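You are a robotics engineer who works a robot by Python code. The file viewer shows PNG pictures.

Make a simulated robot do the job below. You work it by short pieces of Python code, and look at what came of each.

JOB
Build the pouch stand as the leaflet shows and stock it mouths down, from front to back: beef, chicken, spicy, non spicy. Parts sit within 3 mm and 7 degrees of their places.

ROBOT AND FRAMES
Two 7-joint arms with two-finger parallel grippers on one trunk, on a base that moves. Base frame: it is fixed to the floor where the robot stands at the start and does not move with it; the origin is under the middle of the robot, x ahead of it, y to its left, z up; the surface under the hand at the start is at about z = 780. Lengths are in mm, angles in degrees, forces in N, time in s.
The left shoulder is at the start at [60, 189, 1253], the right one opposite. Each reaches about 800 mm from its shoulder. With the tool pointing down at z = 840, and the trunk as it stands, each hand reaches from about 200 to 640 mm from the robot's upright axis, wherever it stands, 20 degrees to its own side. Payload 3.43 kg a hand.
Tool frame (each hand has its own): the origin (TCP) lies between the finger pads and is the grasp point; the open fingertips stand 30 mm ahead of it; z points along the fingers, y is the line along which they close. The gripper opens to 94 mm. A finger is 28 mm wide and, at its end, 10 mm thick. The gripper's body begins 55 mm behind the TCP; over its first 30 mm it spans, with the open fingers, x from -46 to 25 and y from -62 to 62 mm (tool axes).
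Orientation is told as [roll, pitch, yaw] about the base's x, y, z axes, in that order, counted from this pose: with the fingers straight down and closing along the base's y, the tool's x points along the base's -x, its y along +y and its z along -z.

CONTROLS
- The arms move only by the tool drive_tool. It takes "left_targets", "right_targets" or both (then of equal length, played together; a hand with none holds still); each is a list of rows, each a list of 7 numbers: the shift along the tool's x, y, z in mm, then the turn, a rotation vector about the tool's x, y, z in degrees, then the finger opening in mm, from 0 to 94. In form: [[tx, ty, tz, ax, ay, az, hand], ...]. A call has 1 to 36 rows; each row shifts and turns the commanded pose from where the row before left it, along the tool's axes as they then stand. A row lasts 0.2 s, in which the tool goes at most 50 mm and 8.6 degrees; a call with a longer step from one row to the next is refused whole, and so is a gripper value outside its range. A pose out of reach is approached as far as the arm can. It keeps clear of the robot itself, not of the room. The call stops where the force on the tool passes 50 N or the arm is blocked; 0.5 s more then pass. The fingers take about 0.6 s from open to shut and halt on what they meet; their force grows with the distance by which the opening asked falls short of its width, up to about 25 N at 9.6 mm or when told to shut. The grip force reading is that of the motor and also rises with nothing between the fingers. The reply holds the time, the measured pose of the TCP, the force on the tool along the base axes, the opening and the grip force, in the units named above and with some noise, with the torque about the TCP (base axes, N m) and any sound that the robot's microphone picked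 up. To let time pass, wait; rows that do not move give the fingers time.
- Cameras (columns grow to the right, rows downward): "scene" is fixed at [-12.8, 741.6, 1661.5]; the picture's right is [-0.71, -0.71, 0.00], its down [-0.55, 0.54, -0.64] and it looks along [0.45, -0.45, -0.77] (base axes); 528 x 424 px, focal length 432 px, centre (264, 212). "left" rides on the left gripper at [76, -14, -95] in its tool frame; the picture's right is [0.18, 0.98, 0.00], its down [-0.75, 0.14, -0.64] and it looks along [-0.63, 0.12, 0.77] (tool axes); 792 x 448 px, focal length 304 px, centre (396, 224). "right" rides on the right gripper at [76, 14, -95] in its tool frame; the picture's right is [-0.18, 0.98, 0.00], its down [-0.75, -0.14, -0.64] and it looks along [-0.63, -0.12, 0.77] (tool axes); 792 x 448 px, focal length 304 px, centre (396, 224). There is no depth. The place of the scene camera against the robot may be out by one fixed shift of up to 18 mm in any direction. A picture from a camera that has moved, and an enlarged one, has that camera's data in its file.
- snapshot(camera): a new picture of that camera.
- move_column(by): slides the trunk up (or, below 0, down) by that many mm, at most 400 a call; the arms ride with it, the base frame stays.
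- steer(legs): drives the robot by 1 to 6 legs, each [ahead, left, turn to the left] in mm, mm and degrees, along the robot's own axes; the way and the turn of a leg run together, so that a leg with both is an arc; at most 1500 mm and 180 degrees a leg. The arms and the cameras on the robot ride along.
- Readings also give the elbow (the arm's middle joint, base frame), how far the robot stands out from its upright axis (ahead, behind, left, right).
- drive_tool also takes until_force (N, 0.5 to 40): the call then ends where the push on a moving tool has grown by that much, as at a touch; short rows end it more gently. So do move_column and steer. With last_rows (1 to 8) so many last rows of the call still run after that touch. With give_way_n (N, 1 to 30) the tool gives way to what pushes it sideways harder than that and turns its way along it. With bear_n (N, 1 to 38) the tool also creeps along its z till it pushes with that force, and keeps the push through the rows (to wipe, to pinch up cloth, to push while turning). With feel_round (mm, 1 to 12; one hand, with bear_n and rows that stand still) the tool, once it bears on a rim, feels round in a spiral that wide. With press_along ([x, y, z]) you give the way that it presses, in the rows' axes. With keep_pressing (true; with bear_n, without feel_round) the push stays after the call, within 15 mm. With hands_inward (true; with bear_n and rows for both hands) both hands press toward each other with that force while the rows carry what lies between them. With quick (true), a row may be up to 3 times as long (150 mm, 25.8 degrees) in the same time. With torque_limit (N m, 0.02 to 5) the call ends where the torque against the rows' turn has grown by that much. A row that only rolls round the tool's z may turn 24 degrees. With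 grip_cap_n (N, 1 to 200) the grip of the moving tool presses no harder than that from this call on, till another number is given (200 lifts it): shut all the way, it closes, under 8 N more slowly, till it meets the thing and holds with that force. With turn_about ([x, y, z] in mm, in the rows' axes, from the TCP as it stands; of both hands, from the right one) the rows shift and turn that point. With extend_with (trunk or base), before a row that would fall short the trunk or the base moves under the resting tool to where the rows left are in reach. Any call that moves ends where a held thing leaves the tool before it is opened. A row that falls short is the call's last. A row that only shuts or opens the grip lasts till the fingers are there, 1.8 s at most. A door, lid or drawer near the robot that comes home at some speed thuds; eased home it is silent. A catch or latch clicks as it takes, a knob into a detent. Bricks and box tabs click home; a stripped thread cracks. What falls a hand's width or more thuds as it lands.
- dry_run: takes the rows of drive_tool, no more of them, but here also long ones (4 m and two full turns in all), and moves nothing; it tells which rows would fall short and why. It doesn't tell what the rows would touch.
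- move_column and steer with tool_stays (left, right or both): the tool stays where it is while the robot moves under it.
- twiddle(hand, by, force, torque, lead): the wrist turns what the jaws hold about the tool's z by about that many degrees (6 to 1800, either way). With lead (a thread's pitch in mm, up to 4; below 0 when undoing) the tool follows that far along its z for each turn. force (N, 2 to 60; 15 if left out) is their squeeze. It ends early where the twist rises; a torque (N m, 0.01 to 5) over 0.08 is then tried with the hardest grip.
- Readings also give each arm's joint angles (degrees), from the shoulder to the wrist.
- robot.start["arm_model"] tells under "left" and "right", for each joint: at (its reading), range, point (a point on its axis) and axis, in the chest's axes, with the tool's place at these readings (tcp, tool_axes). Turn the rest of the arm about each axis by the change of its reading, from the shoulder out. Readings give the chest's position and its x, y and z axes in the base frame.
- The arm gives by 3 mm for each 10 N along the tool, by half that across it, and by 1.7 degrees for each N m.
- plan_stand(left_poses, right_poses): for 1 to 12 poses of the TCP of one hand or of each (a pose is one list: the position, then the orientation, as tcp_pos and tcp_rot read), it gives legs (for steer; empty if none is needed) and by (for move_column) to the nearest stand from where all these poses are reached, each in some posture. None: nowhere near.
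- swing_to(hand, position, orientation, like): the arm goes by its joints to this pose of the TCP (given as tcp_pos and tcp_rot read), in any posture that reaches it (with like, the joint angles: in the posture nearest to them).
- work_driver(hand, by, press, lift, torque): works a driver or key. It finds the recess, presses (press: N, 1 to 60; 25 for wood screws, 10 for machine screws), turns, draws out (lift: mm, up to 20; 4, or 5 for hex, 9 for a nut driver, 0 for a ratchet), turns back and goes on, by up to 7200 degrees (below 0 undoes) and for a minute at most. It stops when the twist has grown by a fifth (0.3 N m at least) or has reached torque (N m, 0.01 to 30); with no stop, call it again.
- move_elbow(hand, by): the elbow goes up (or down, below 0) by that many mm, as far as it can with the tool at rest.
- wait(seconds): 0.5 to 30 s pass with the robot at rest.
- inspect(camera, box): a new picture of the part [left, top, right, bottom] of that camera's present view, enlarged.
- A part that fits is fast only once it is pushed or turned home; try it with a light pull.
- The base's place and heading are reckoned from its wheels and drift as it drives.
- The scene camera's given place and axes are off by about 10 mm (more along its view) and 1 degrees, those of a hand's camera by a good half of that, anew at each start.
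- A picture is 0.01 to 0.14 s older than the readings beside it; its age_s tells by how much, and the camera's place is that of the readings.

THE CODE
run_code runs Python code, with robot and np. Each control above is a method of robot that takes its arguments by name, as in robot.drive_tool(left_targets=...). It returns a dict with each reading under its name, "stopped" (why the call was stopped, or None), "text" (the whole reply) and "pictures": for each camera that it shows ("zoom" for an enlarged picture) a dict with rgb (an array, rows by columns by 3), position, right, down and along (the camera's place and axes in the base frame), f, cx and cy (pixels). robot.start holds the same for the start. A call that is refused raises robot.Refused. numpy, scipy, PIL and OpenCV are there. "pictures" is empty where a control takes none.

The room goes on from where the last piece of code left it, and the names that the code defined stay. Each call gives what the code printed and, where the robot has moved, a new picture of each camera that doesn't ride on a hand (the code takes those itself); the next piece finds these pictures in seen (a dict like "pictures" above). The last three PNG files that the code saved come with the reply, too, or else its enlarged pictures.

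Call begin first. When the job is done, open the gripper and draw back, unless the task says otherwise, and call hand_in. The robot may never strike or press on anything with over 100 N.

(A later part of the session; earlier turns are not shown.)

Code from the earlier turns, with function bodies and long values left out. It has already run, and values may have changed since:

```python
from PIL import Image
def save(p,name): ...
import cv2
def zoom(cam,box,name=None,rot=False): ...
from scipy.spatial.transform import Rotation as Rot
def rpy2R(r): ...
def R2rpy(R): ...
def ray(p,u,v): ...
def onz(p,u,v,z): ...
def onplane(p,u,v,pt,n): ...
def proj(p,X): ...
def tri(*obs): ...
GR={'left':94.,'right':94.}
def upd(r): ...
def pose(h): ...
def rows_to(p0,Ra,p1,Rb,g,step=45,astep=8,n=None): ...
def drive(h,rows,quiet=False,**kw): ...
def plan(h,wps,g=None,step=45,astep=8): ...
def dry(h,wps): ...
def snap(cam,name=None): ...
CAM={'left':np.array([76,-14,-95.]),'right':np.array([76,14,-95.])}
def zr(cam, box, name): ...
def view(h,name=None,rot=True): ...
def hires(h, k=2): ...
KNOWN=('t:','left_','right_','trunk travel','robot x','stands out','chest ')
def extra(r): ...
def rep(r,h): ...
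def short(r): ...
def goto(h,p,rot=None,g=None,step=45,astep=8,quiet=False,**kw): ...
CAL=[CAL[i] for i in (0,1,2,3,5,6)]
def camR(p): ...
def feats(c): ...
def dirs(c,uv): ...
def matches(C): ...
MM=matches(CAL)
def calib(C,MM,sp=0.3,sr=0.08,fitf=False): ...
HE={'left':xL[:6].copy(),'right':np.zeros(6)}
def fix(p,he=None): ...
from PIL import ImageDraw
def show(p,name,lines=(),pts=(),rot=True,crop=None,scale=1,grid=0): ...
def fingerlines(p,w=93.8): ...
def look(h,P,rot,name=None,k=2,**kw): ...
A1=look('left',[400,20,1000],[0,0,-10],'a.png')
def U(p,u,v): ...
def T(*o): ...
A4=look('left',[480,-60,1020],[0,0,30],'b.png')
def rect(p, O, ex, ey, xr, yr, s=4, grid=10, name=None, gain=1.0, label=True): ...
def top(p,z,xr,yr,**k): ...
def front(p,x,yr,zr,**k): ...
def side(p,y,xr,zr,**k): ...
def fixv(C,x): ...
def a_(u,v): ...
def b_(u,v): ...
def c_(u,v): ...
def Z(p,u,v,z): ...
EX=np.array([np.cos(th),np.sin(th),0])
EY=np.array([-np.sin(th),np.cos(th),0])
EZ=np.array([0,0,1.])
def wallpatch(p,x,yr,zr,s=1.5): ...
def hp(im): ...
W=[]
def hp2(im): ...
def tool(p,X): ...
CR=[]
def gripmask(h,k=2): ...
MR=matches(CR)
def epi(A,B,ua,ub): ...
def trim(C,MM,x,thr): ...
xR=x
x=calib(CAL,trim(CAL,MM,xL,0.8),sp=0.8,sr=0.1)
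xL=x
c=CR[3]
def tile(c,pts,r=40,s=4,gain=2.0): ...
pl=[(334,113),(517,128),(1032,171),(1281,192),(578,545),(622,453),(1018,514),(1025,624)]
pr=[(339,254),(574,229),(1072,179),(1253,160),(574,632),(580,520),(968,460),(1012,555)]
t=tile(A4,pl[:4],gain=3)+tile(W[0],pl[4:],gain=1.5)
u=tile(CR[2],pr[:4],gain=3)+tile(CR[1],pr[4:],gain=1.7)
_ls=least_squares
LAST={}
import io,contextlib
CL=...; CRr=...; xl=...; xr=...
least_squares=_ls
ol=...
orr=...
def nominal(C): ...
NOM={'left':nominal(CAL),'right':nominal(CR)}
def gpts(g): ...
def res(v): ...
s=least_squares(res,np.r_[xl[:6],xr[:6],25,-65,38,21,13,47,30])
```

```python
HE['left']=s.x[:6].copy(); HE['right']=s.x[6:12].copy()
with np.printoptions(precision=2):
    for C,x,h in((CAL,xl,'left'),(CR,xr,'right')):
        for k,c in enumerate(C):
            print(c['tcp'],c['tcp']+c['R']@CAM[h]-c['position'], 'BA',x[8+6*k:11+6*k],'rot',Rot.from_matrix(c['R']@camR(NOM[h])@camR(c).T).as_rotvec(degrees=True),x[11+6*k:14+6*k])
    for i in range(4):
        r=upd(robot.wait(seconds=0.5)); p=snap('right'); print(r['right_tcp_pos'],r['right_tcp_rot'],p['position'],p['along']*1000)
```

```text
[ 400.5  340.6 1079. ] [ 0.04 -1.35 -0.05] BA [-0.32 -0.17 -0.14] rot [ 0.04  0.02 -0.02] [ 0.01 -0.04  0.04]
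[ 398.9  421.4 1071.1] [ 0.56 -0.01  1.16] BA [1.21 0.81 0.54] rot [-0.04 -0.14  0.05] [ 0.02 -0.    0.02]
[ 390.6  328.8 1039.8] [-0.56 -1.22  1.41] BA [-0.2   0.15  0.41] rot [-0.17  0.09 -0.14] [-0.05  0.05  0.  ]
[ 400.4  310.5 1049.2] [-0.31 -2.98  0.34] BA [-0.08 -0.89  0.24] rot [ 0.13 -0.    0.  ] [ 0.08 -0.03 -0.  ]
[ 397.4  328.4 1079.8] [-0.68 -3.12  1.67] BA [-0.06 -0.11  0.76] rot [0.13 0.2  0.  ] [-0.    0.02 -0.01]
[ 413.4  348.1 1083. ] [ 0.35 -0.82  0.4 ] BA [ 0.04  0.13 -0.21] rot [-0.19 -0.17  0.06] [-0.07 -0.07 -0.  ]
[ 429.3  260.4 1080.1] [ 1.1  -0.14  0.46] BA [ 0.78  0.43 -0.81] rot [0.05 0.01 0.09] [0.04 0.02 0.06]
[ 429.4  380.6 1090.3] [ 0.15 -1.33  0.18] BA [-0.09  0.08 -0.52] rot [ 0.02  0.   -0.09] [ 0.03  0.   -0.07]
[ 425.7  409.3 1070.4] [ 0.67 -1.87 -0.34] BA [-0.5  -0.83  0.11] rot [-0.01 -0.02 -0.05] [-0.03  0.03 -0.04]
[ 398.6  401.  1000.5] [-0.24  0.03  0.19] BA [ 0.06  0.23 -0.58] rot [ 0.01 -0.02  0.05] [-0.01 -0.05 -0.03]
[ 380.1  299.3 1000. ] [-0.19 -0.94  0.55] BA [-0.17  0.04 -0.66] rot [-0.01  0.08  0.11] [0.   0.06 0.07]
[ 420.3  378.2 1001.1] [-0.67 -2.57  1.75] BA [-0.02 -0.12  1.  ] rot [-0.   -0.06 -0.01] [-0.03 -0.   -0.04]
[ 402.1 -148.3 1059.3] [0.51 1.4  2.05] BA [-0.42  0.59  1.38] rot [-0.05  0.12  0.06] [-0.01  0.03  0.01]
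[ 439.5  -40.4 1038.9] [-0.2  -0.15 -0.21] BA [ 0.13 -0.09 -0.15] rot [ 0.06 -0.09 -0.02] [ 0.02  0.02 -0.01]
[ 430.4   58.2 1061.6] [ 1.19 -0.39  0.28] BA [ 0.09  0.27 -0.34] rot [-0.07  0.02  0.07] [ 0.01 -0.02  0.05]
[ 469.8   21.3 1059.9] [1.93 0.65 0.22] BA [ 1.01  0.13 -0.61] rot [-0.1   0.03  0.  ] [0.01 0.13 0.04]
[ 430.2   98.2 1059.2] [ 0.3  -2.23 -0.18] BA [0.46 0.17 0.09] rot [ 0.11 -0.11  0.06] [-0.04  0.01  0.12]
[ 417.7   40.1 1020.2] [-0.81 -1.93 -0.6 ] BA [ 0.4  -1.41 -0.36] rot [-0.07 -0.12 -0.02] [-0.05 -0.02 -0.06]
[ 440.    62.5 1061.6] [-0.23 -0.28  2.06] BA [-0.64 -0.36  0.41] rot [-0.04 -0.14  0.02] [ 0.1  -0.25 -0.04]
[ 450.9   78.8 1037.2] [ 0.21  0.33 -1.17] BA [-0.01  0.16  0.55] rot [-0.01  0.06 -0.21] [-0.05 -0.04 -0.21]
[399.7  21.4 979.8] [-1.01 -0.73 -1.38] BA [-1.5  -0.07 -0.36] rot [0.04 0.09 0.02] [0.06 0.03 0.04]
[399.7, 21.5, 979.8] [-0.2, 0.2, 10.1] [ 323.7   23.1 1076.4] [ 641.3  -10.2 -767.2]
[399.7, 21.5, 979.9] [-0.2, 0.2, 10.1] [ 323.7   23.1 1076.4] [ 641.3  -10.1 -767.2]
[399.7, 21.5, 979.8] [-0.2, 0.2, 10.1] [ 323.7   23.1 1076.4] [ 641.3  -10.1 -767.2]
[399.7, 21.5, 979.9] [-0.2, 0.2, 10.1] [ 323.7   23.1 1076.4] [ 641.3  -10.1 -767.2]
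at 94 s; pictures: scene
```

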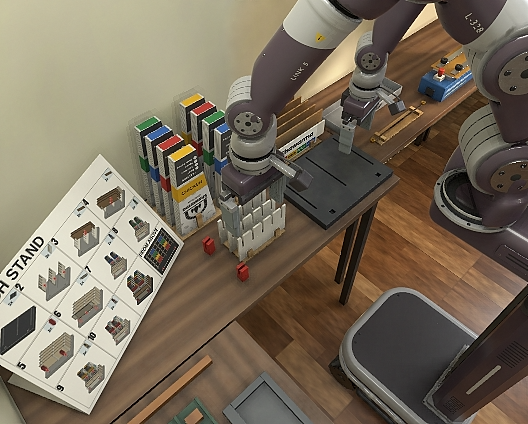

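```python
def zshot(h,box=None):
    # box in rotated 792x448 coordinates
    if box is None: p=robot.snapshot(camera=h)['pictures'][h]
    else:
        l,t,r,b=box; p=robot.inspect(camera=h,box=[792-r,448-b,792-l,448-t])['pictures']['zoom']
    p=dict(p); p['tcp'],p['R']=pose(h); p['hand']=h
    return fix(p)
def shift_of(a,b,s):
    ga=cv2.cvtColor(a,cv2.COLOR_RGB2GRAY).astype(np.float32); gb=cv2.cvtColor(b,cv2.COLOR_RGB2GRAY).astype(np.float32)
    M=np.eye(2,3,dtype=np.float32)
    _,M=cv2.findTransformECC(ga,gb,M,cv2.MOTION_TRANSLATION,(3,100,1e-6),None,9)
    return -M[1,2]/s,-M[0,2]/s
def hole(): 
    p=zshot('right',[450,330,650,443]); return p,top(p,800,(376,410),(-100,-68),s=8,grid=0)
p0,i0=hole(); 
ims=[i0]
with np.printoptions(precision=2):
  for d in ([0,1,0],[0,1,0],[0,1,0],[0,-1,0],[0,-1,0],[0,-.5,0],[0,-.5,0],[1,0,0],[1,0,0],[-1,0,0],[-1,0,0],[0,0,10],[0,0,-10]):
    r=drive('right',[[*d,0,0,0,94]],quiet=True); p,i=hole()
    print(d,'tcp',p['tcp']-p0['tcp'],r['right_tcp_rot'],'cam',p['position']-p0['position'],'apparent shift',np.array(shift_of(i0,i,8)))
    ims.append(i)
Image.fromarray(np.hstack(ims[:4])).save('a.png')
```

```text
[0, 1, 0] tcp [0. 0. 0.] [-0.2, 0.2, 10.1] cam [0. 0. 0.] apparent shift [ 0. -0.]
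[0, 1, 0] tcp [-0.1  0.2  0.9] [-0.2, 0.2, 10.1] cam [-1.9   0.81  1.7 ] apparent shift [-0.83 -0.42]
[0, 1, 0] tcp [-1.   1.3  1.2] [-0.2, 0.2, 10.1] cam [-2.41  0.21  0.49] apparent shift [-2.05 -1.24]
[0, -1, 0] tcp [-1.2  1.4  1.4] [-0.2, 0.2, 10.1] cam [-2.61  0.12 -1.01] apparent shift [-2.41  0.06]
[0, -1, 0] tcp [-0.3 -1.   0.7] [-0.2, 0.2, 10.1] cam [-1.5  -0.98  0.69] apparent shift [-1.07 -0.38]
[0, -0.5, 0] tcp [-0.1 -0.5  0.9] [-0.2, 0.2, 10.1] cam [-1.3  -0.48  0.89] apparent shift [-1.09 -0.4 ]
[0, -0.5, 0] tcp [ 0.3 -1.1  1.2] [-0.2, 0.2, 10.1] cam [-2.01 -1.4  -0.51] apparent shift [-2.8  -0.28]
[1, 0, 0] tcp [-1.4 -1.5  1.6] [-0.2, 0.2, 10.1] cam [-3.1  -2.49  0.8 ] apparent shift [-1.99 -1.02]
[1, 0, 0] tcp [-1.4 -2.2  1.1] [-0.2, 0.2, 10.1] cam [-2.91 -2.79  0.09] apparent shift [-1.3  -1.37]
[-1, 0, 0] tcp [-1.7 -2.   1.8] [-0.2, 0.2, 10.1] cam [-3.2  -2.29 -0.61] apparent shift [-2.41  0.17]
[-1, 0, 0] tcp [-0.7 -1.4  0.3] [-0.2, 0.2, 10.1] cam [-1.4  -0.69 -0.  ] apparent shift [-1.22  0.13]
[0, 0, 10] tcp [-0.1 -1.2 -8.1] [-0.2, 0.2, 10.1] cam [ -1.41  -0.99 -11.62] apparent shift [-1.77  0.6 ]
[0, 0, -10] tcp [ 0.1 -0.3  0.7] [-0.2, 0.1, 10.1] cam [-0.3  -2.19 -1.1 ] apparent shift [-0.47 -0.85]
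at 101 s; pictures: scene, a.png
```

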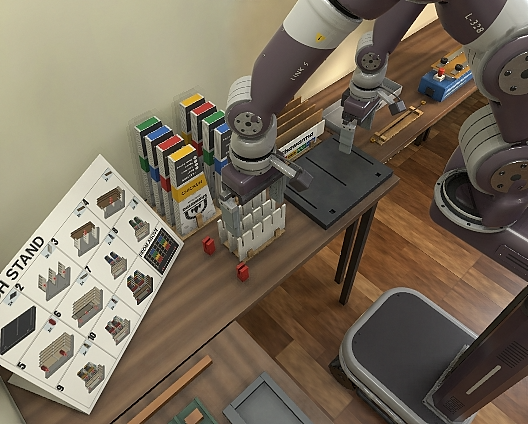

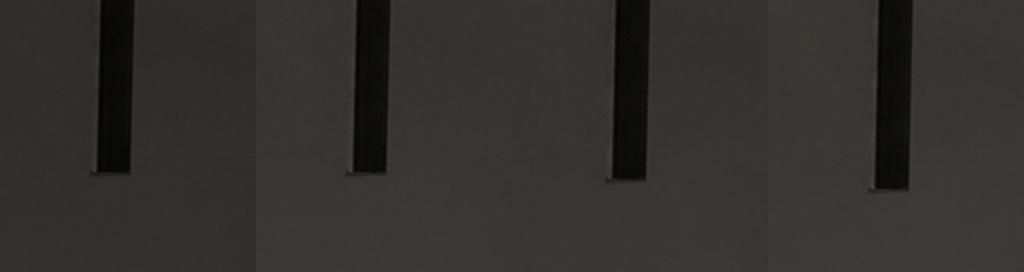

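```python
def same(p,p0):
    q=dict(p0); q['rgb']=p['rgb']; return q
p0,i0=hole(); cum=np.zeros(3)
with np.printoptions(precision=2):
  for d in ([0,1,0],[0,1,0],[0,1,0],[0,0,0],[0,-1,0],[0,-1,0],[0,-.5,0],[0,-.5,0],[0,-.3,0],[0,-.3,0],[0,.6,0],[1,0,0],[1,0,0],[-1,0,0],[-1,0,0],[0,0,0]):
    r=drive('right',[[*d,0,0,0,94]],quiet=True); p,i=hole(); cum+=d
    sh=-np.array(shift_of(i0,top(same(p,p0),800,(376,410),(-100,-68),s=8,grid=0),8))
    print(r['t'],d,'cmd',(p0['R']@cum)[:2],'true',sh,'tcp',p['tcp']-p0['tcp'],r['right_tcp_rot'],p['age_s'])
```

```text
101.4 [0, 1, 0] cmd [-0.18  0.98] true [0.1  1.05] tcp [-0.8  1.5  1.2] [-0.2, 0.1, 10.1] 0.032
102.0 [0, 1, 0] cmd [-0.35  1.97] true [-0.29  1.89] tcp [-0.6  2.5  1.8] [-0.2, 0.2, 10.1] 0.035
102.3 [0, 1, 0] cmd [-0.53  2.95] true [-0.21  1.99] tcp [-0.5  2.6  1.8] [-0.2, 0.2, 10.1] 0.037
102.6 [0, 0, 0] cmd [-0.53  2.95] true [-0.29  1.97] tcp [-0.6  2.5  1.8] [-0.2, 0.2, 10.1] 0.038
102.9 [0, -1, 0] cmd [-0.35  1.97] true [-0.27  1.97] tcp [-0.6  2.5  1.8] [-0.2, 0.2, 10.1] 0.04
103.4 [0, -1, 0] cmd [-0.18  0.98] true [-0.29  1.21] tcp [-0.3  1.  -0.7] [-0.2, 0.2, 10.1] 0.042
103.7 [0, -0.5, 0] cmd [-0.09  0.49] true [-0.27  1.12] tcp [-0.3  0.9 -0.7] [-0.2, 0.2, 10.1] 0.044
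104.1 [0, -0.5, 0] cmd [0. 0.] true [0.01 0.06] tcp [-1.6 -0.4  0.6] [-0.2, 0.2, 10.1] 0.046
104.4 [0, -0.3, 0] cmd [ 0.05 -0.3 ] true [ 0.02 -0.04] tcp [-1.6 -0.4  0.6] [-0.2, 0.2, 10.1] 0.047
105.0 [0, -0.3, 0] cmd [ 0.11 -0.59] true [ 0.31 -1.1 ] tcp [-0.1 -2.7  2.1] [-0.2, 0.2, 10.1] 0.05
105.4 [0, 0.6, 0] cmd [0. 0.] true [-0.12 -0.49] tcp [-0.8 -0.1 -0.2] [-0.2, 0.2, 10.1] 0.052
105.9 [1, 0, 0] cmd [-0.98 -0.18] true [-1.15 -0.27] tcp [-1.4 -0.7  0.6] [-0.2, 0.2, 10.1] 0.054
106.3 [1, 0, 0] cmd [-1.97 -0.35] true [-1.67 -0.61] tcp [-1.9 -1.1  0.8] [-0.2, 0.2, 10.1] 0.056
107.0 [-1, 0, 0] cmd [-0.98 -0.18] true [-1.02 -0.83] tcp [-2.2 -2.2 -0.2] [-0.2, 0.2, 10.1] 0.043
107.7 [-1, 0, 0] cmd [0. 0.] true [-0.15 -0.41] tcp [-0.5 -0.9  0.2] [-0.2, 0.2, 10.1] 0.046
108.0 [0, 0, 0] cmd [0. 0.] true [ 0.03 -0.18] tcp [-0.6 -0.8  0.9] [-0.2, 0.2, 10.1] 0.031
at 108 s; pictures: scene, 323_zoom.png, 325_zoom.png, 327_zoom.png
```

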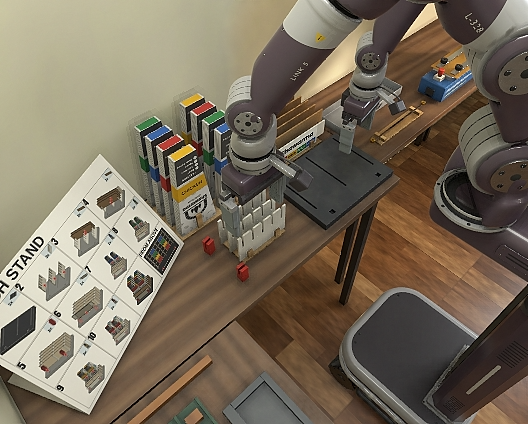

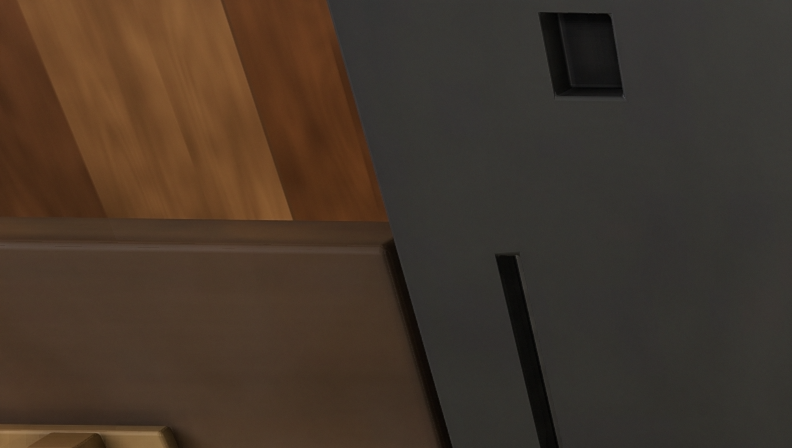

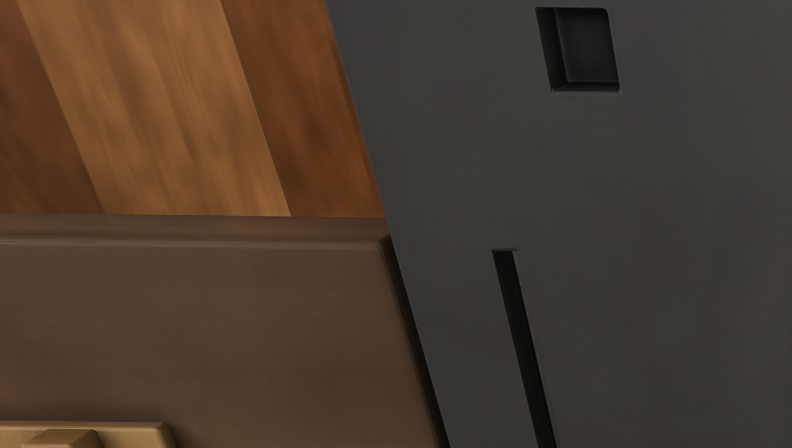

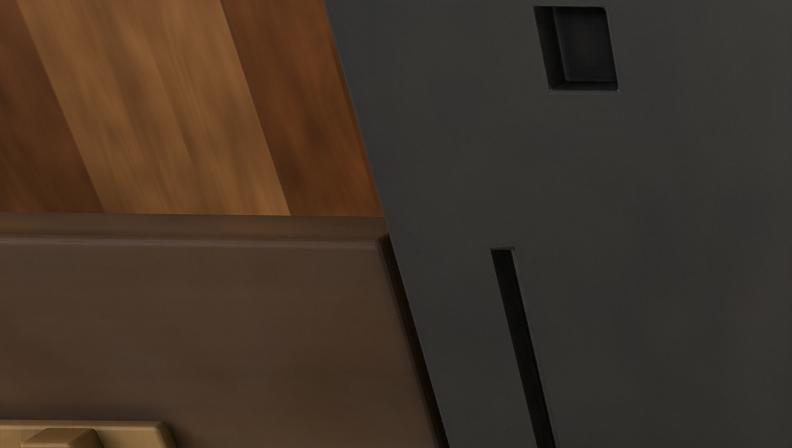

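```python
CMD={}
def resync(h): 
    p,R=pose(h); CMD[h]=dict(p=p,R=R,n=1)
resync('left');resync('right')
def integrate(h,rows):
    c=CMD[h]
    for w in rows:
        c['p']=c['p']+c['R']@np.array(w[:3]); c['R']=c['R']@Rot.from_rotvec(w[3:6],degrees=True).as_matrix()
def blend(h,r):
    c=CMD[h]; p,R=pose(h); dr=Rot.from_matrix(R@c['R'].T).as_rotvec(degrees=True)
    F=np.linalg.norm(r[h+'_ft_force'])
    if r.get('stopped') or short(r) or (F<3 and (np.linalg.norm(p-c['p'])>5 or np.linalg.norm(dr)>1.2)):
        resync(h); print('(resync)'); return
    if F<2.5:
        c['n']+=1; k=max(1/c['n'],0.15); c['p']=c['p']+k*(p-c['p']); c['R']=Rot.from_rotvec(k*dr,degrees=True).as_matrix()@c['R']
def drive(h,rows,quiet=False,noblend=False,**kw):
    r=upd(robot.drive_tool(**{h+'_targets':rows},**kw)); GR[h]=rows[-1][6]
    integrate(h,rows)
    if any(k in kw for k in('bear_n','give_way_n','turn_about','extend_with')): resync(h)
    elif not noblend or r.get('stopped'): blend(h,r)
    if not quiet: rep(r,h)
    return r
def plan(h,wps,g=None,step=45,astep=8):
    p0,Ra=CMD[h]['p'],CMD[h]['R']; rows=[]
    if g is None: g=GR[h]
    for p,rot in wps:
        p=p0 if p is None else np.array(p,float)
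        Rb=Ra if rot is None else (np.array(rot) if np.ndim(rot)==2 else rpy2R(rot))
        rows+=rows_to(p0,Ra,p,Rb,g,step,astep); p0,Ra=p,Rb
    return rows
def rel(h,d,g=None,dyaw=0,**kw):
    kw.setdefault('noblend',True)
    return goto(h,CMD[h]['p']+np.array(d,float),Rot.from_euler('z',dyaw,degrees=True).as_matrix()@CMD[h]['R'],g=g,**kw)
def grip(h,g,n=1,**kw): return drive(h,[[0,0,0,0,0,0,g]]*n,noblend=True,**kw)
def extra(r):
    return [l for l in r['text'].split('\n') if l and not l.startswith(KNOWN) and 'joints allow' not in l]
xL=np.r_[HE['left'],xl[6:]]; FC=fixv(CAL,xL)
for n,o in dict(TL=(a_(193,442),b_(248,256),c_(306,447)),TR=(a_(978,476),b_(583,740),c_(915,421)),BR=(a_(912,646),b_(584,817))).items(): print(n,T(*o))
rect(FC[10],[417.3,323.3,0],-EY,EZ,(-85,85),(890,770),s=7,name='a.png');
goto('right',[300,-250,1080],[0,0,0])
```

```text
TL (array([419.4, 397. , 875.6]), [0.2, 0.31, 0.12])
TR (array([415.7, 247.6, 876.6]), [0.78, 1.3, 0.55])
BR (array([416.2, 247.2, 786.3]), [0.58, 0.58])
right t 110.0 pos [299.5, -249.3, 1077.3] rot [0.3, -0.3, 0.2] F [-0.4, 0.6, -0.3] T [0.0, 0.02, 0.01] w 93.9 gf 0.1 J [15, 11, 19, 134, 2, 16, -17]
at 110 s; pictures: scene, a.png
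```

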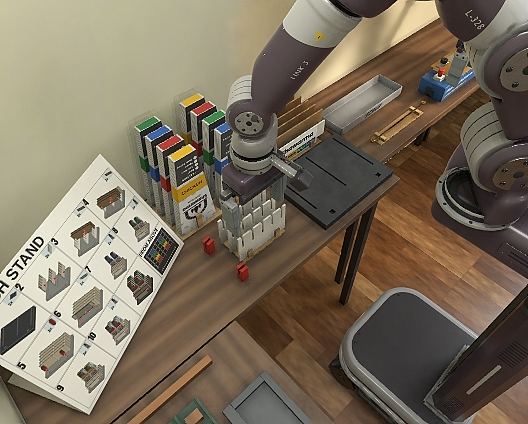

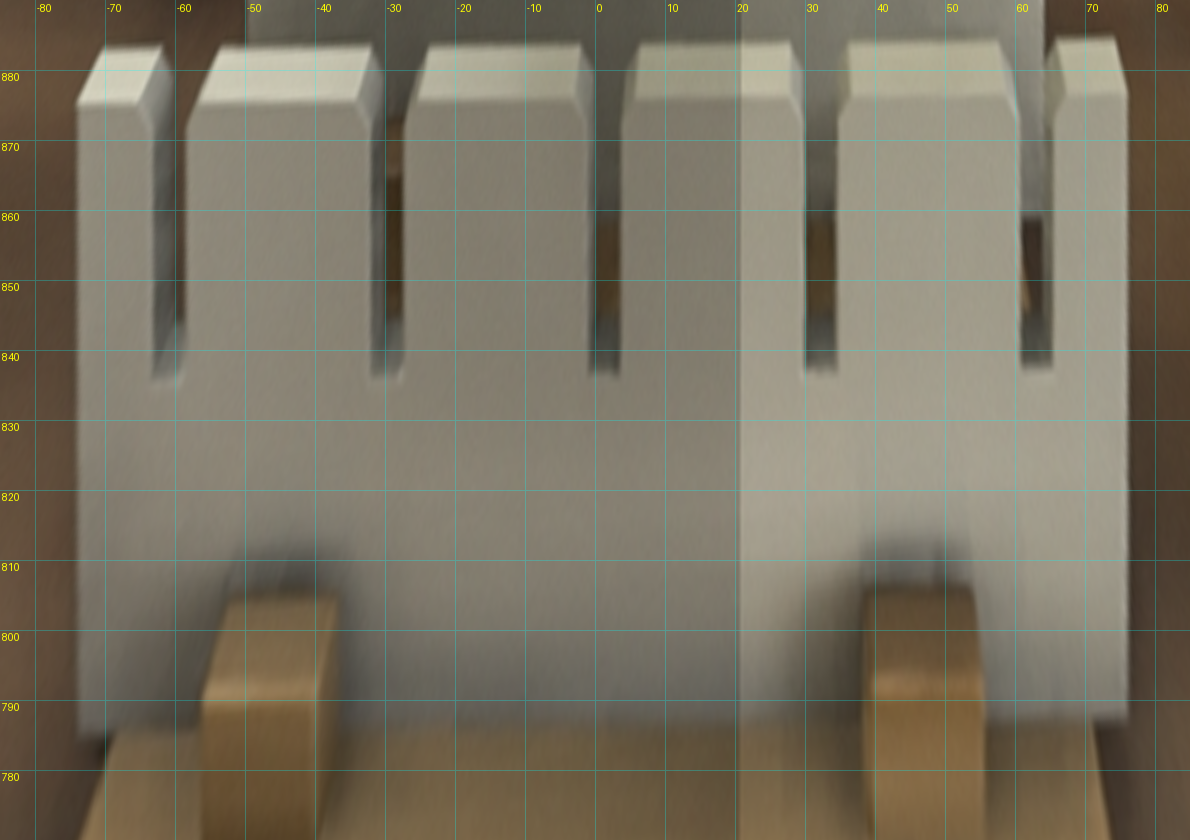

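```python
YAW=-1.6
def box_lines(c,ax,ay,az,sx,sy,sz):
    c=np.array(c,float); P=lambda i,j,k: c+i*sx/2*np.array(ax)+j*sy/2*np.array(ay)+k*sz/2*np.array(az)
    L=[]
    for k in(-1,1): L.append(np.array([P(-1,-1,k),P(1,-1,k),P(1,1,k),P(-1,1,k),P(-1,-1,k)]))
    for i in(-1,1):
        for j in(-1,1): L.append(np.array([P(i,j,-1),P(i,j,1)]))
    return L
goto('left',[419.5,322.3,1000],[0,0,90+YAW],g=24)
goto('left',[419.5,322.3,925],[0,0,90+YAW],g=24)
def shot(h,k=2,wait=True):
    if wait: upd(robot.wait(seconds=0.5))
    c=fix(hires(h,k)); c['cp'],c['cR']=CMD[h]['p'].copy(),CMD[h]['R'].copy(); return c
c=shot('left'); print(CMD['left']['p'],R2rpy(CMD['left']['R']))
show(c,'a.png'); top(c,876,(400,500),(235,410),s=7,name='b.png');
```

```text
left t 113.4 pos [421.4, 321.1, 1000.2] rot [0.2, -0.2, 88.3] F [0.6, 0.0, -0.2] T [0.01, -0.01, 0.0] w 24.4 gf 0.2 J [20, 35, 23, 99, -1, 23, 69] 
left t 114.3 pos [418.9, 323.0, 923.5] rot [0.3, -0.2, 88.3] F [0.6, -0.4, 0.0] T [0.02, 0.0, 0.01] w 24.4 gf 0.0 J [20, 46, 26, 92, -1, 15, 69] 
[419.3 322.5 924.5] [ 0.1 -0.1 88.4]
at 115 s; pictures: scene, a.png, b.png
```

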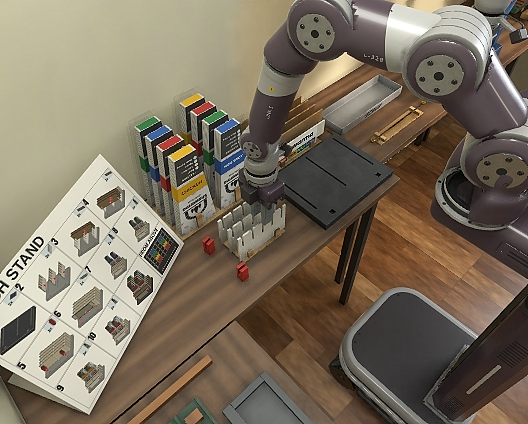

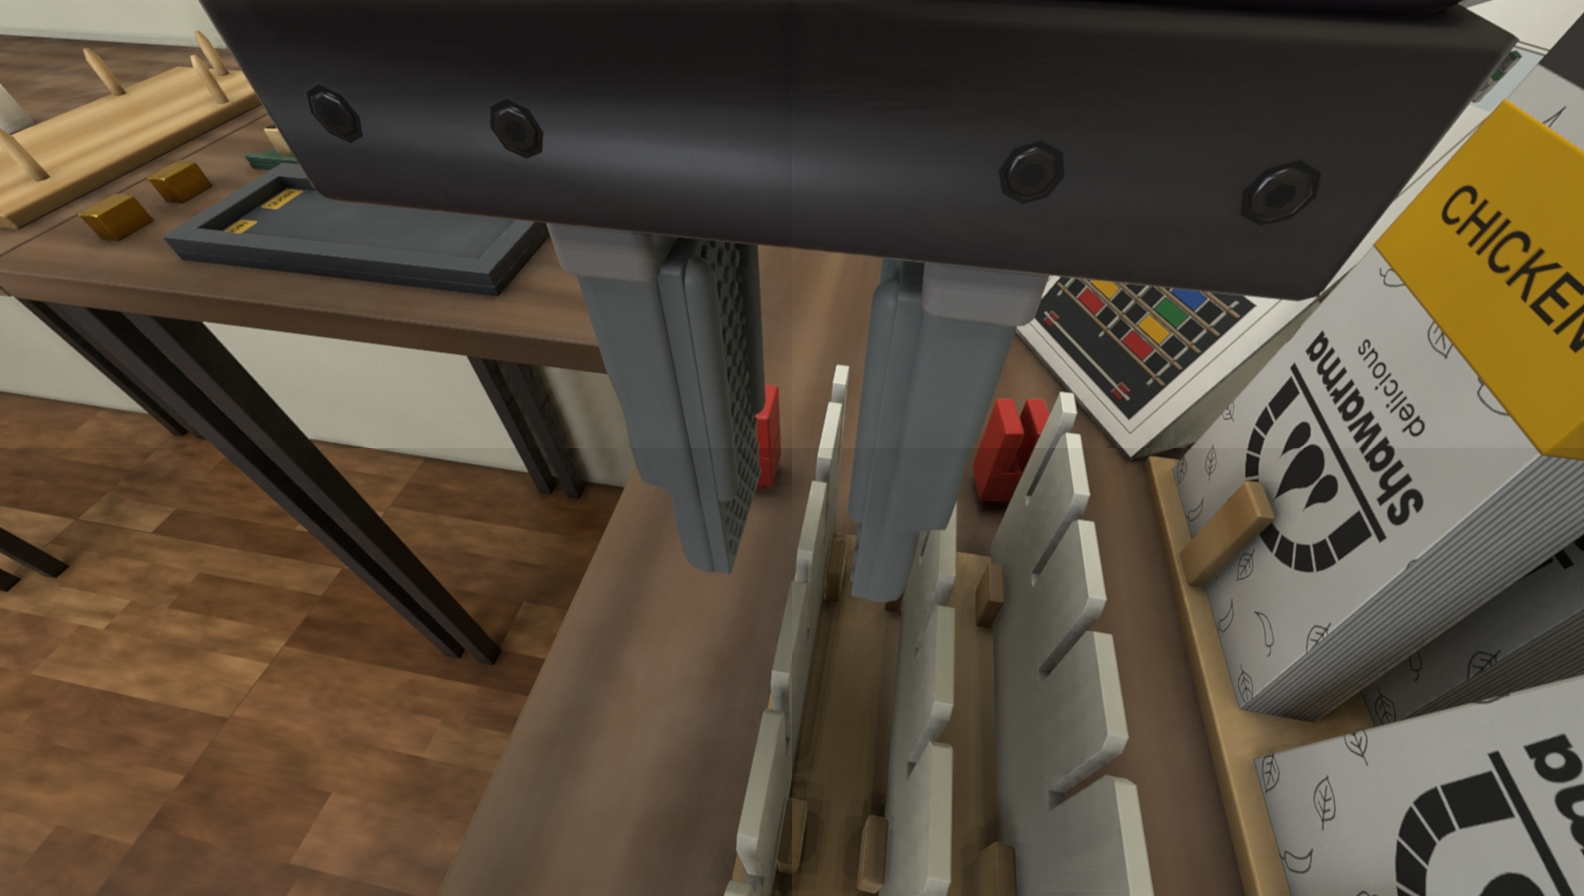

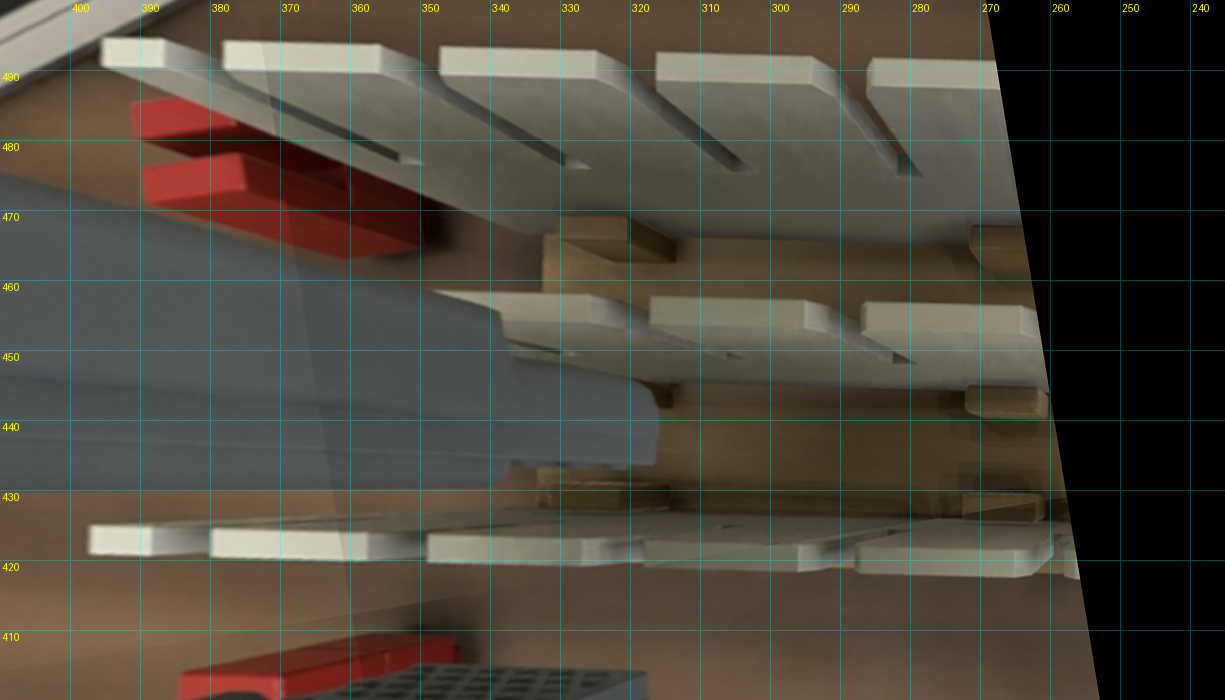

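```python
TC={h:fix(NOM[h]) for h in NOM}
def attach(p,h,P=None,R=None):
    P=CMD[h]['p'] if P is None else P; R=CMD[h]['R'] if R is None else R
    q=dict(p); t=TC[h]; q['position']=P+R@t['position']
    for n in('right','down','along'): q[n]=R@t[n]
    q['tcp'],q['R'],q['hand']=P.copy(),R.copy(),h
    return q
def shot(h,k=2,wait=True):
    if wait: upd(robot.wait(seconds=0.5))
    return attach(hires(h,k),h)
def zs(h,box):
    l,t,r,b=[int(v) for v in box]; p=robot.inspect(camera=h,box=[792-r,448-b,792-l,448-t])['pictures']['zoom']; return attach(dict(p),h)
def intool(p):
    return attach(p,p['hand'],np.zeros(3),np.eye(3))
def ttop(p,z,xr,yr,**k):
    # view on the horizontal plane z, in axes about the TCP: up = -tool x, left = +tool y
    R=p['R']; ex=-R[:,0].copy(); ex[2]=0; ex/=np.linalg.norm(ex); ey=np.cross(EZ,ex)
    O=p['tcp']+R[:,2]*(z-p['tcp'][2])/R[2,2]
    return rect(p,O,ey,ex,(max(yr),min(yr)),(max(xr),min(xr)),**k)
c=attach(c,'left'); ttop(c,876,(-75,85),(-25,25),s=8,grid=5,name='b.png');
```

```text
at 115 s; pictures: b.png
```

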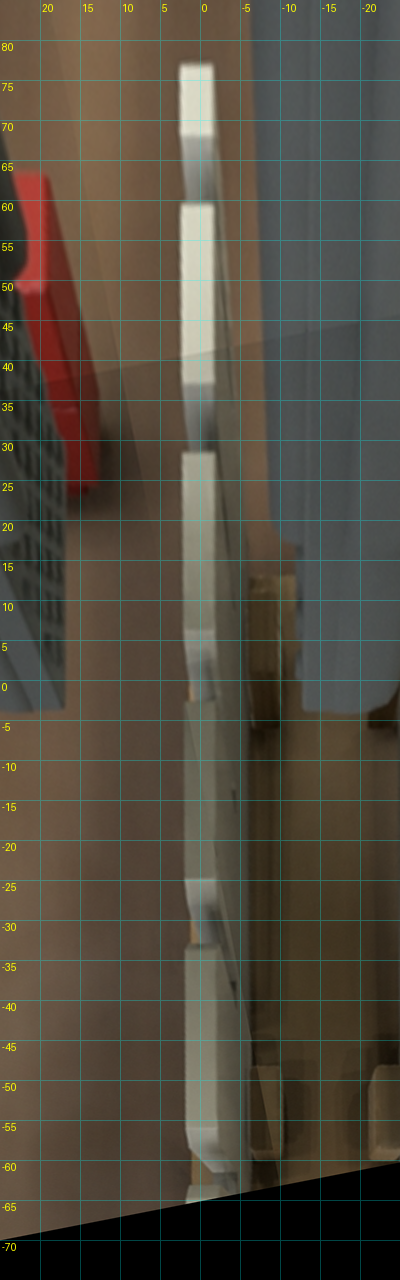

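```python
rel('left',1.8*EY-0.2*EX,dyaw=0.2,quiet=True)
rel('left',[0,0,870-CMD['left']['p'][2]],step=15,until_force=6)
r=grip('left',0); r=upd(robot.wait(seconds=0.5)); rep(r,'left')
rel('left',[0,0,8],step=4)
rel('left',[0,0,32],step=8)
r=upd(robot.wait(seconds=0.5)); rep(r,'left')
c=shot('left'); show(c,'a.png',scale=0.7)
```

```text
left t 117.9 pos [419.1, 322.9, 869.1] rot [0.3, -0.1, 88.8] F [0.3, 0.3, 0.2] T [0.0, 0.01, 0.01] w 24.4 gf 0.0 J [20, 56, 27, 85, -1, 12, 70] 
left t 118.6 pos [419.4, 323.4, 871.2] rot [0.0, 0.1, 88.8] F [-0.16, 0.18, 0.14] T [0.02, -0.05, -0.01] w 7.5 gf 25.5 J [21, 56, 27, 86, 1, 12, 68] 
left t 119.1 pos [419.4, 323.5, 871.2] rot [0.0, 0.1, 88.8] F [0.21, 0.02, -0.02] T [0.0, 0.02, -0.02] w 7.5 gf 25.0 J [21, 56, 27, 86, 1, 12, 67] 
left t 119.9 pos [419.3, 322.9, 877.2] rot [0.0, 0.1, 88.8] F [0.0, -0.5, -0.9] T [0.01, 0.02, 0.03] w 7.5 gf 24.9 J [21, 54, 27, 87, 1, 12, 68] 
left t 121.0 pos [417.8, 322.5, 910.1] rot [-0.1, 0.1, 88.8] F [0.3, -0.5, -0.1] T [0.01, 0.02, 0.03] w 7.5 gf 24.8 J [21, 48, 27, 91, 1, 14, 67] 
left t 121.5 pos [417.9, 322.4, 909.8] rot [0.0, 0.1, 88.8] F [0.09, -0.14, 0.0] T [0.02, -0.01, 0.0] w 7.5 gf 25.3 J [21, 49, 27, 90, 1, 14, 68]
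at 122 s; pictures: scene, a.png
```

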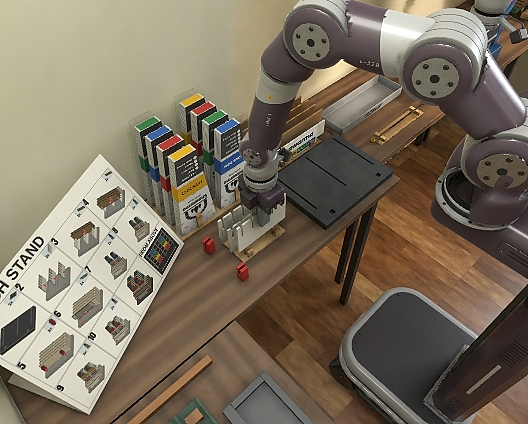

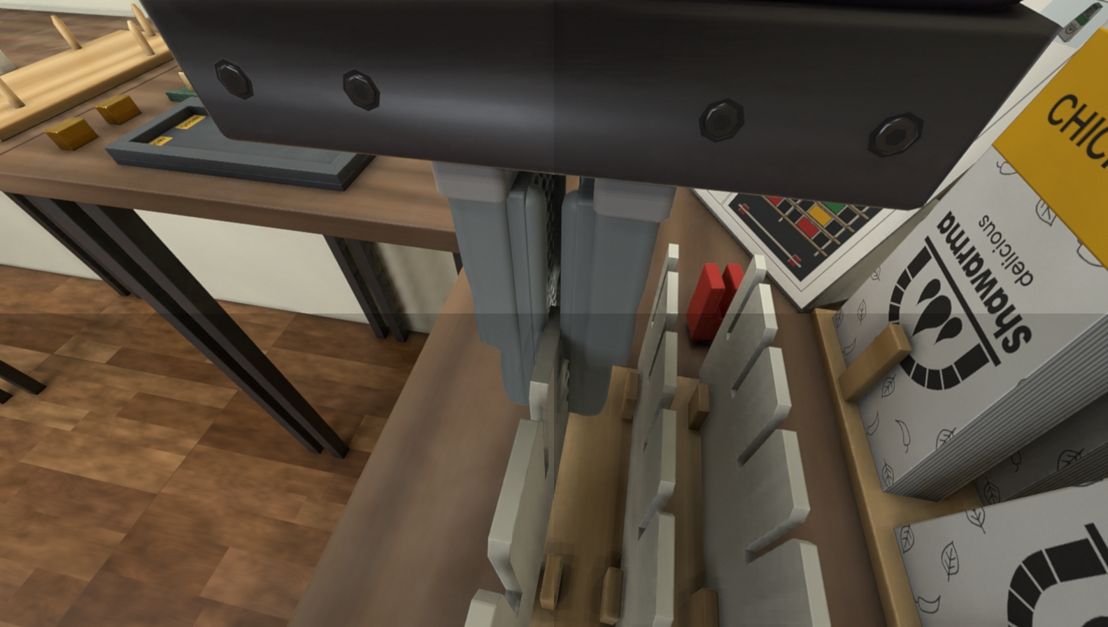

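```python
rel('left',[0,0,70],step=20)
c=shot('left'); z=c['tcp'][2]
a=ttop(c,z+6,(-80,30),(-20,20),s=10,grid=5); b=ttop(c,z+6-90,(-80,30),(-20,20),s=10,grid=5)
Image.fromarray(np.hstack([a,b])).save('b.png')
p=zs('left',[280,200,500,448]); show(p,'a.png')
```

```text
left t 123.4 pos [419.0, 322.7, 980.8] rot [0.0, 0.2, 88.8] F [0.0, -0.5, -0.8] T [0.01, 0.03, -0.04] w 7.5 gf 25.1 J [21, 38, 25, 97, 0, 21, 68]
at 124 s; pictures: scene, b.png, a.png
```

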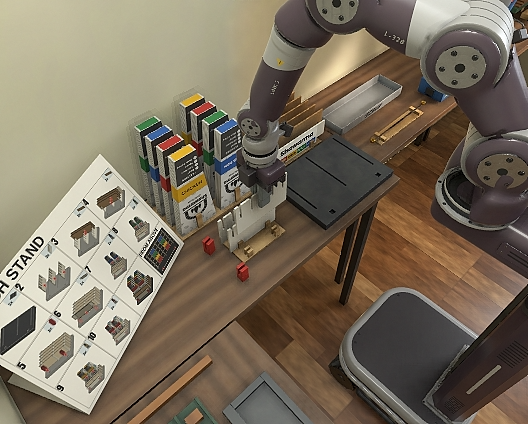

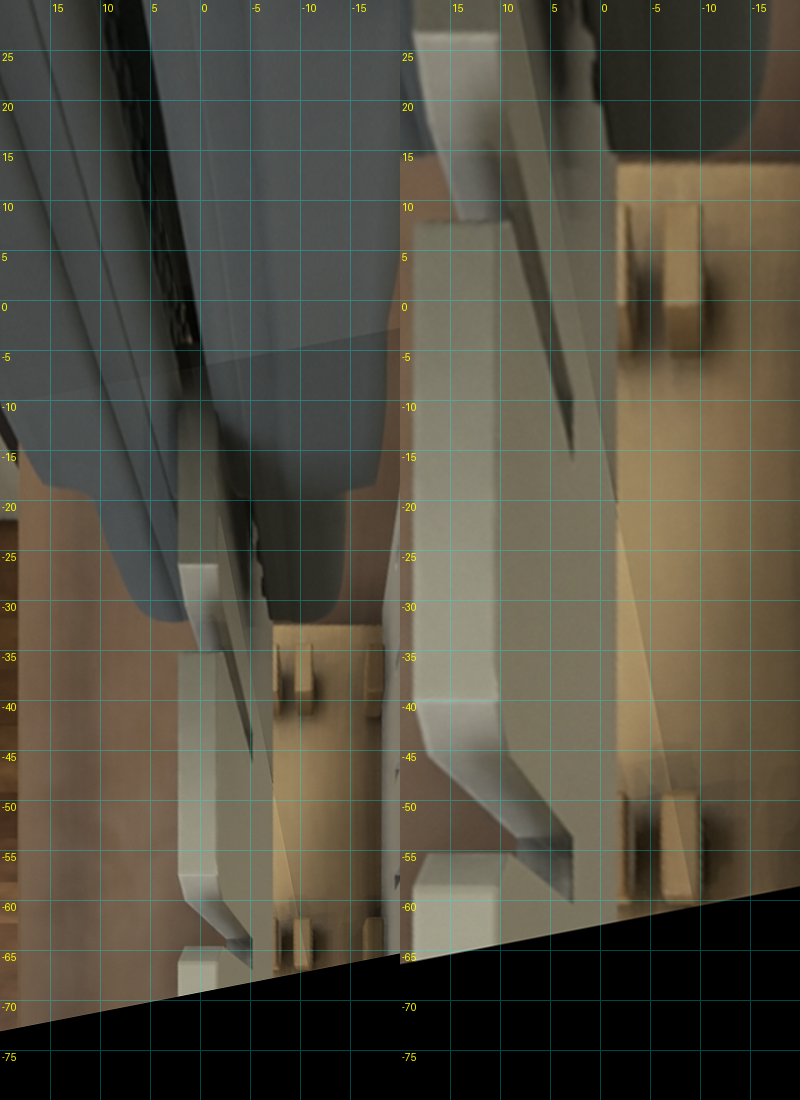

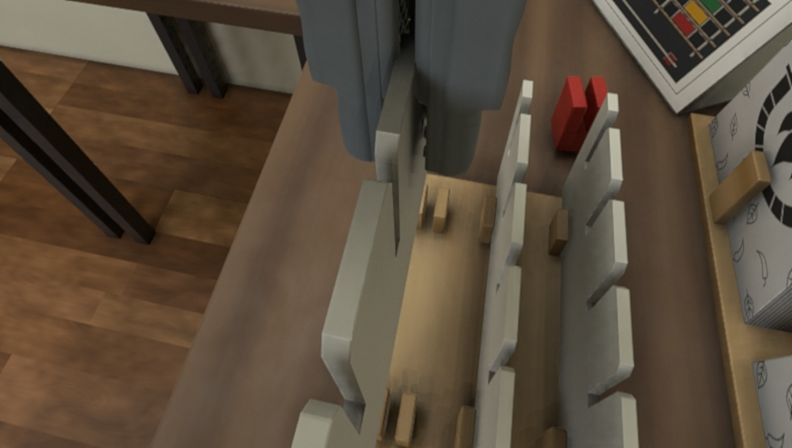

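```python
OB=np.array([466.2,34.5,800.])
def slot(k): return OB+k*118.3*EY
goto('left',[440,150,985],[0,0,20])
S=slot(-1); goto('left',[S[0],S[1],985],[0,0,YAW])
goto('left',[S[0],S[1],905],[0,0,YAW],step=20)
c=shot('left'); show(c,'a.png',scale=0.7); ttop(c,800,(-80,100),(-40,40),s=7,grid=5,name='b.png',gain=1.6); print(CMD['left']['p'],R2rpy(CMD['left']['R']))
```

```text
left t 126.2 pos [439.8, 149.8, 985.6] rot [-0.2, 0.1, 19.9] F [0.1, 0.7, -0.3] T [-0.01, 0.01, 0.01] w 7.5 gf 25.2 J [-6, 36, 25, 97, 1, 21, 25] 
left t 127.8 pos [462.7, -85.6, 984.9] rot [-0.1, -0.1, -1.8] F [0.0, 0.2, -0.9] T [-0.02, -0.01, -0.01] w 7.5 gf 25.2 J [-34, 53, 15, 73, 0, 38, 32] 
left t 129.6 pos [464.2, -83.1, 904.5] rot [0.4, -0.2, -1.6] F [0.4, -0.3, 0.3] T [0.01, 0.03, -0.01] w 7.5 gf 25.7 J [-34, 65, 16, 65, -1, 34, 33] 
[462.9 -83.6 904.9] [ 0.1 -0.  -1.6]
at 130 s; pictures: scene, a.png, b.png
```

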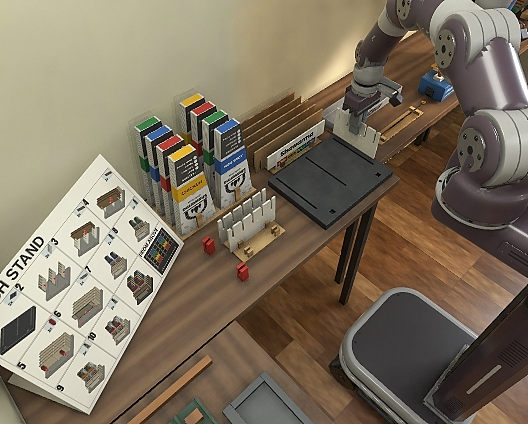

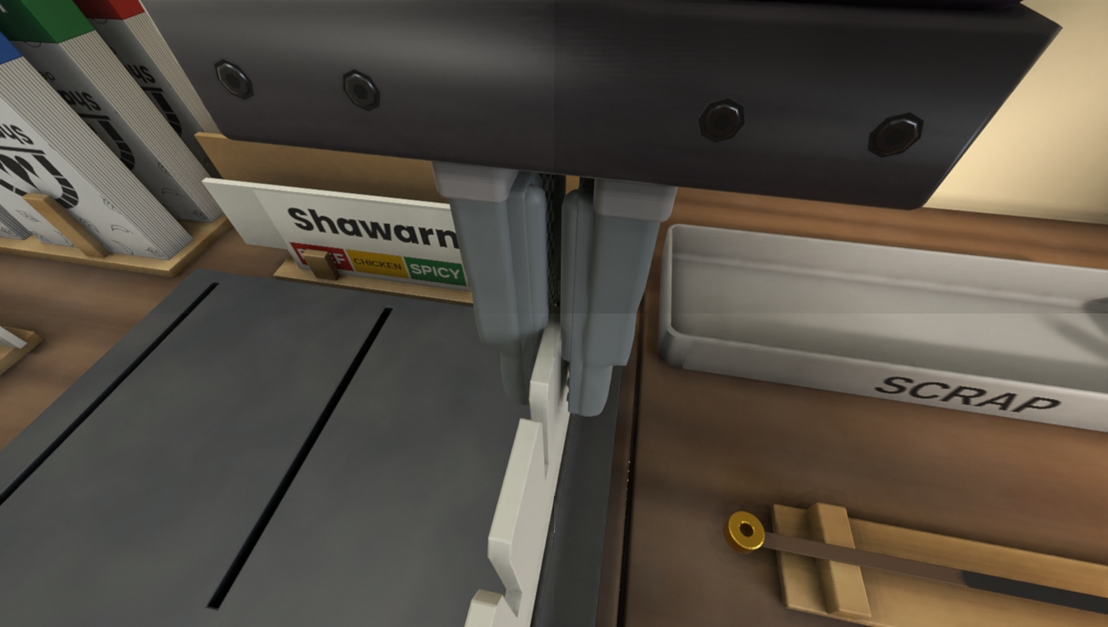

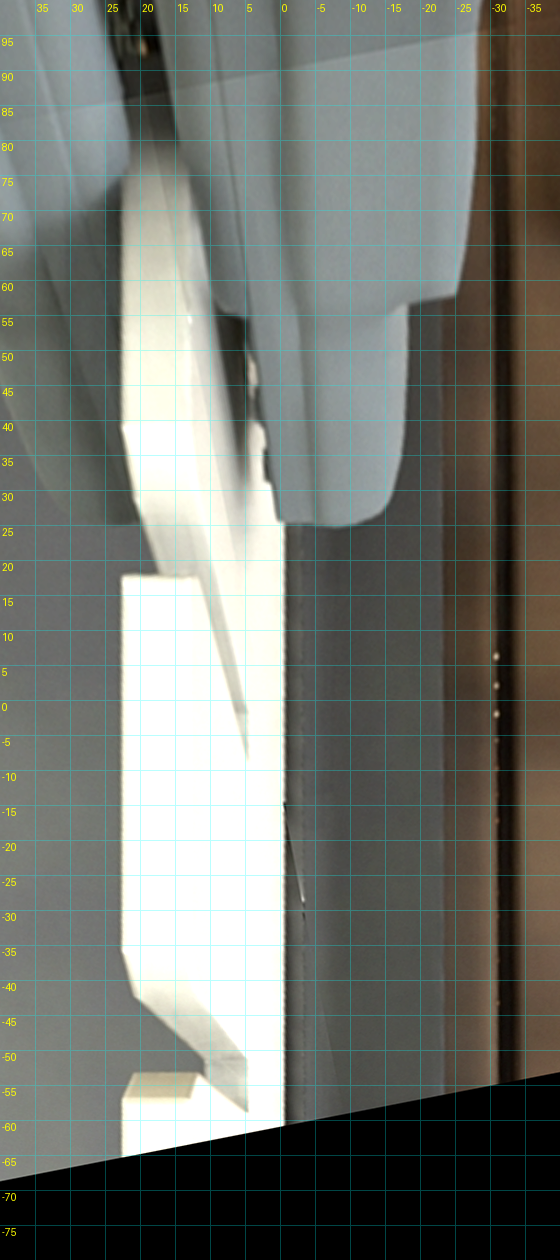

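```python
from scipy.ndimage import map_coordinates, gaussian_filter1d
def lum(p):
    if '_g' not in p or p['_gid']!=id(p['rgb']): p['_g']=p['rgb'].astype(np.float32).mean(2); p['_gid']=id(p['rgb'])
    return p['_g']
def edge_pts(p,A,B,n,rng,pol,minc=3,N=15,along=0.8):
    """look for an edge near the 3D segment A-B, shifted along the 3D direction n by up to rng mm; pol=+1: brighter towards +n. Returns pixels."""
    A,B,n=map(lambda v:np.array(v,float),(A,B,n)); g=lum(p); out=[]
    t=(B-A)/np.linalg.norm(B-A); ss=np.arange(-rng,rng+1e-6,0.05)
    for f in (np.arange(N)+.5)/N:
        X=A+f*(B-A)
        P=X+ss[:,None,None]*n+np.linspace(-along,along,7)[None,:,None]*t
        uv=proj(p,P)-0.5
        if uv.min()<1 or uv[...,0].max()>g.shape[1]-2 or uv[...,1].max()>g.shape[0]-2: continue
        v=map_coordinates(g,[uv[...,1],uv[...,0]],order=1).mean(1)
        pxmm=np.linalg.norm(uv[-1,3]-uv[0,3])/(2*rng)
        d=gaussian_filter1d(v,max(1,0.9/pxmm/0.05),order=1,mode='nearest')/0.05/pxmm
        d=d*pol if pol else np.abs(d)
        i=int(np.argmax(d))
        if d[i]<minc or i<2 or i>len(ss)-3: continue
        out.append((proj(p,X+ss[i]*n),d[i],ss[i]))
    return out
def lineres(p,A,B,uv):
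    a,b=proj(p,np.array([A,B])); t=(b-a)/np.linalg.norm(b-a); return (uv-a)@np.array([-t[1],t[0]])
BM=dict(sp=118.3,L=152.,w=5.,W=280.,xb=85.,xf=-131.,hx=-111.,hy=95.,hs=13.)
def base_edges(v,m=BM):
    o=np.array([v[0],v[1],v[2]]); a=np.radians(v[3]); ex=np.array([np.cos(a),np.sin(a),0]); ey=np.cross(EZ,ex); E={}
    P=lambda x,y:o+x*ex+y*ey
    for k in(-1,0,1):
        y=k*m['sp']; l=m['L']/2; w=m['w']/2
        E[k,'l']=(P(-l+3,y+w),P(l-3,y+w),ey,1); E[k,'r']=(P(-l+3,y-w),P(l-3,y-w),-ey,1)
        E[k,'f']=(P(l,y-.8),P(l,y+.8),ex,1); E[k,'n']=(P(-l,y-.8),P(-l,y+.8),-ex,1)
    return E
def fit_base(p,keys,v0,free=(0,1,3),rng=2.2,m=BM,mfree=(),minc=1.5,verbose=True):
    v=np.array(v0,float); m=dict(m)
    for it in range(3):
        E=base_edges(v,m); obs={}
        for k in keys:
            A,B,n,pol=E[k]; e=edge_pts(p,A,B,n,rng if it==0 else 1.2,pol,minc=minc,N=15 if k[1] in'lr' else 3,along=0.8 if k[1] in'lr' else .5)
            if e: obs[k]=np.array([q[0] for q in e])
        def un(x):
            vv=v.copy(); vv[list(free)]=x[:len(free)]; mm=dict(m); mm.update(zip(mfree,x[len(free):])); return vv,mm
        def res(x):
            E=base_edges(*un(x)); return np.concatenate([lineres(p,E[k][0],E[k][1],o) for k,o in obs.items()])
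        s=least_squares(res,np.r_[v[list(free)],[m[k] for k in mfree]],loss='cauchy',f_scale=0.5); v,m=un(s.x)
    if verbose:
        E=base_edges(v,m)
        with np.printoptions(precision=2): print('base',v,{k:round(m[k],2) for k in mfree},{k:(len(o),round(float(np.median(lineres(p,E[k][0],E[k][1],o))),2)) for k,o in obs.items()})
    return v,m
ttop(c,800,(-90,100),(-30,260),s=4.5,grid=10,name='b.png',gain=1.6)
keys=[(k,e) for k in(0,1) for e in'lrfn']
v,m=fit_base(c,keys,[*OB,YAW],mfree=('sp','L','w'))
for q,kk in((A1,[(-1,e) for e in 'lrfn']+[(1,e) for e in 'lrn']),(A4,[(0,e) for e in 'lrfn']+[(1,e) for e in 'lrn'])):
    q=attach(q,'left',q['tcp'],q['R']); fit_base(q,kk,[*OB,YAW],mfree=('sp','L','w'),rng=3.5)
```

```text
base [610.7   28.97 800.    -1.35] {'sp': np.float64(122.12), 'L': np.float64(444.97), 'w': np.float64(4.78)} {(0, 'l'): (15, 0.01), (0, 'r'): (15, -0.01), (0, 'n'): (3, 0.0), (1, 'r'): (1, -0.0)}
base [465.64  33.8  800.    -1.33] {'sp': np.float64(117.85), 'L': np.float64(151.17), 'w': np.float64(4.11)} {(-1, 'l'): (15, 0.22), (-1, 'r'): (15, -0.19), (-1, 'f'): (3, -0.02), (-1, 'n'): (3, 0.03), (1, 'l'): (12, -0.21), (1, 'r'): (12, 0.94), (1, 'n'): (3, -0.07)}
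base [464.56  34.71 800.    -1.4 ] {'sp': np.float64(117.72), 'L': np.float64(151.45), 'w': np.float64(4.62)} {(0, 'l'): (15, -0.09), (0, 'r'): (15, 0.08), (0, 'f'): (3, 0.0), (0, 'n'): (3, -0.03), (1, 'l'): (8, 0.2), (1, 'r'): (9, -0.19), (1, 'n'): (3, 0.08)}
at 130 s; pictures: b.png
```

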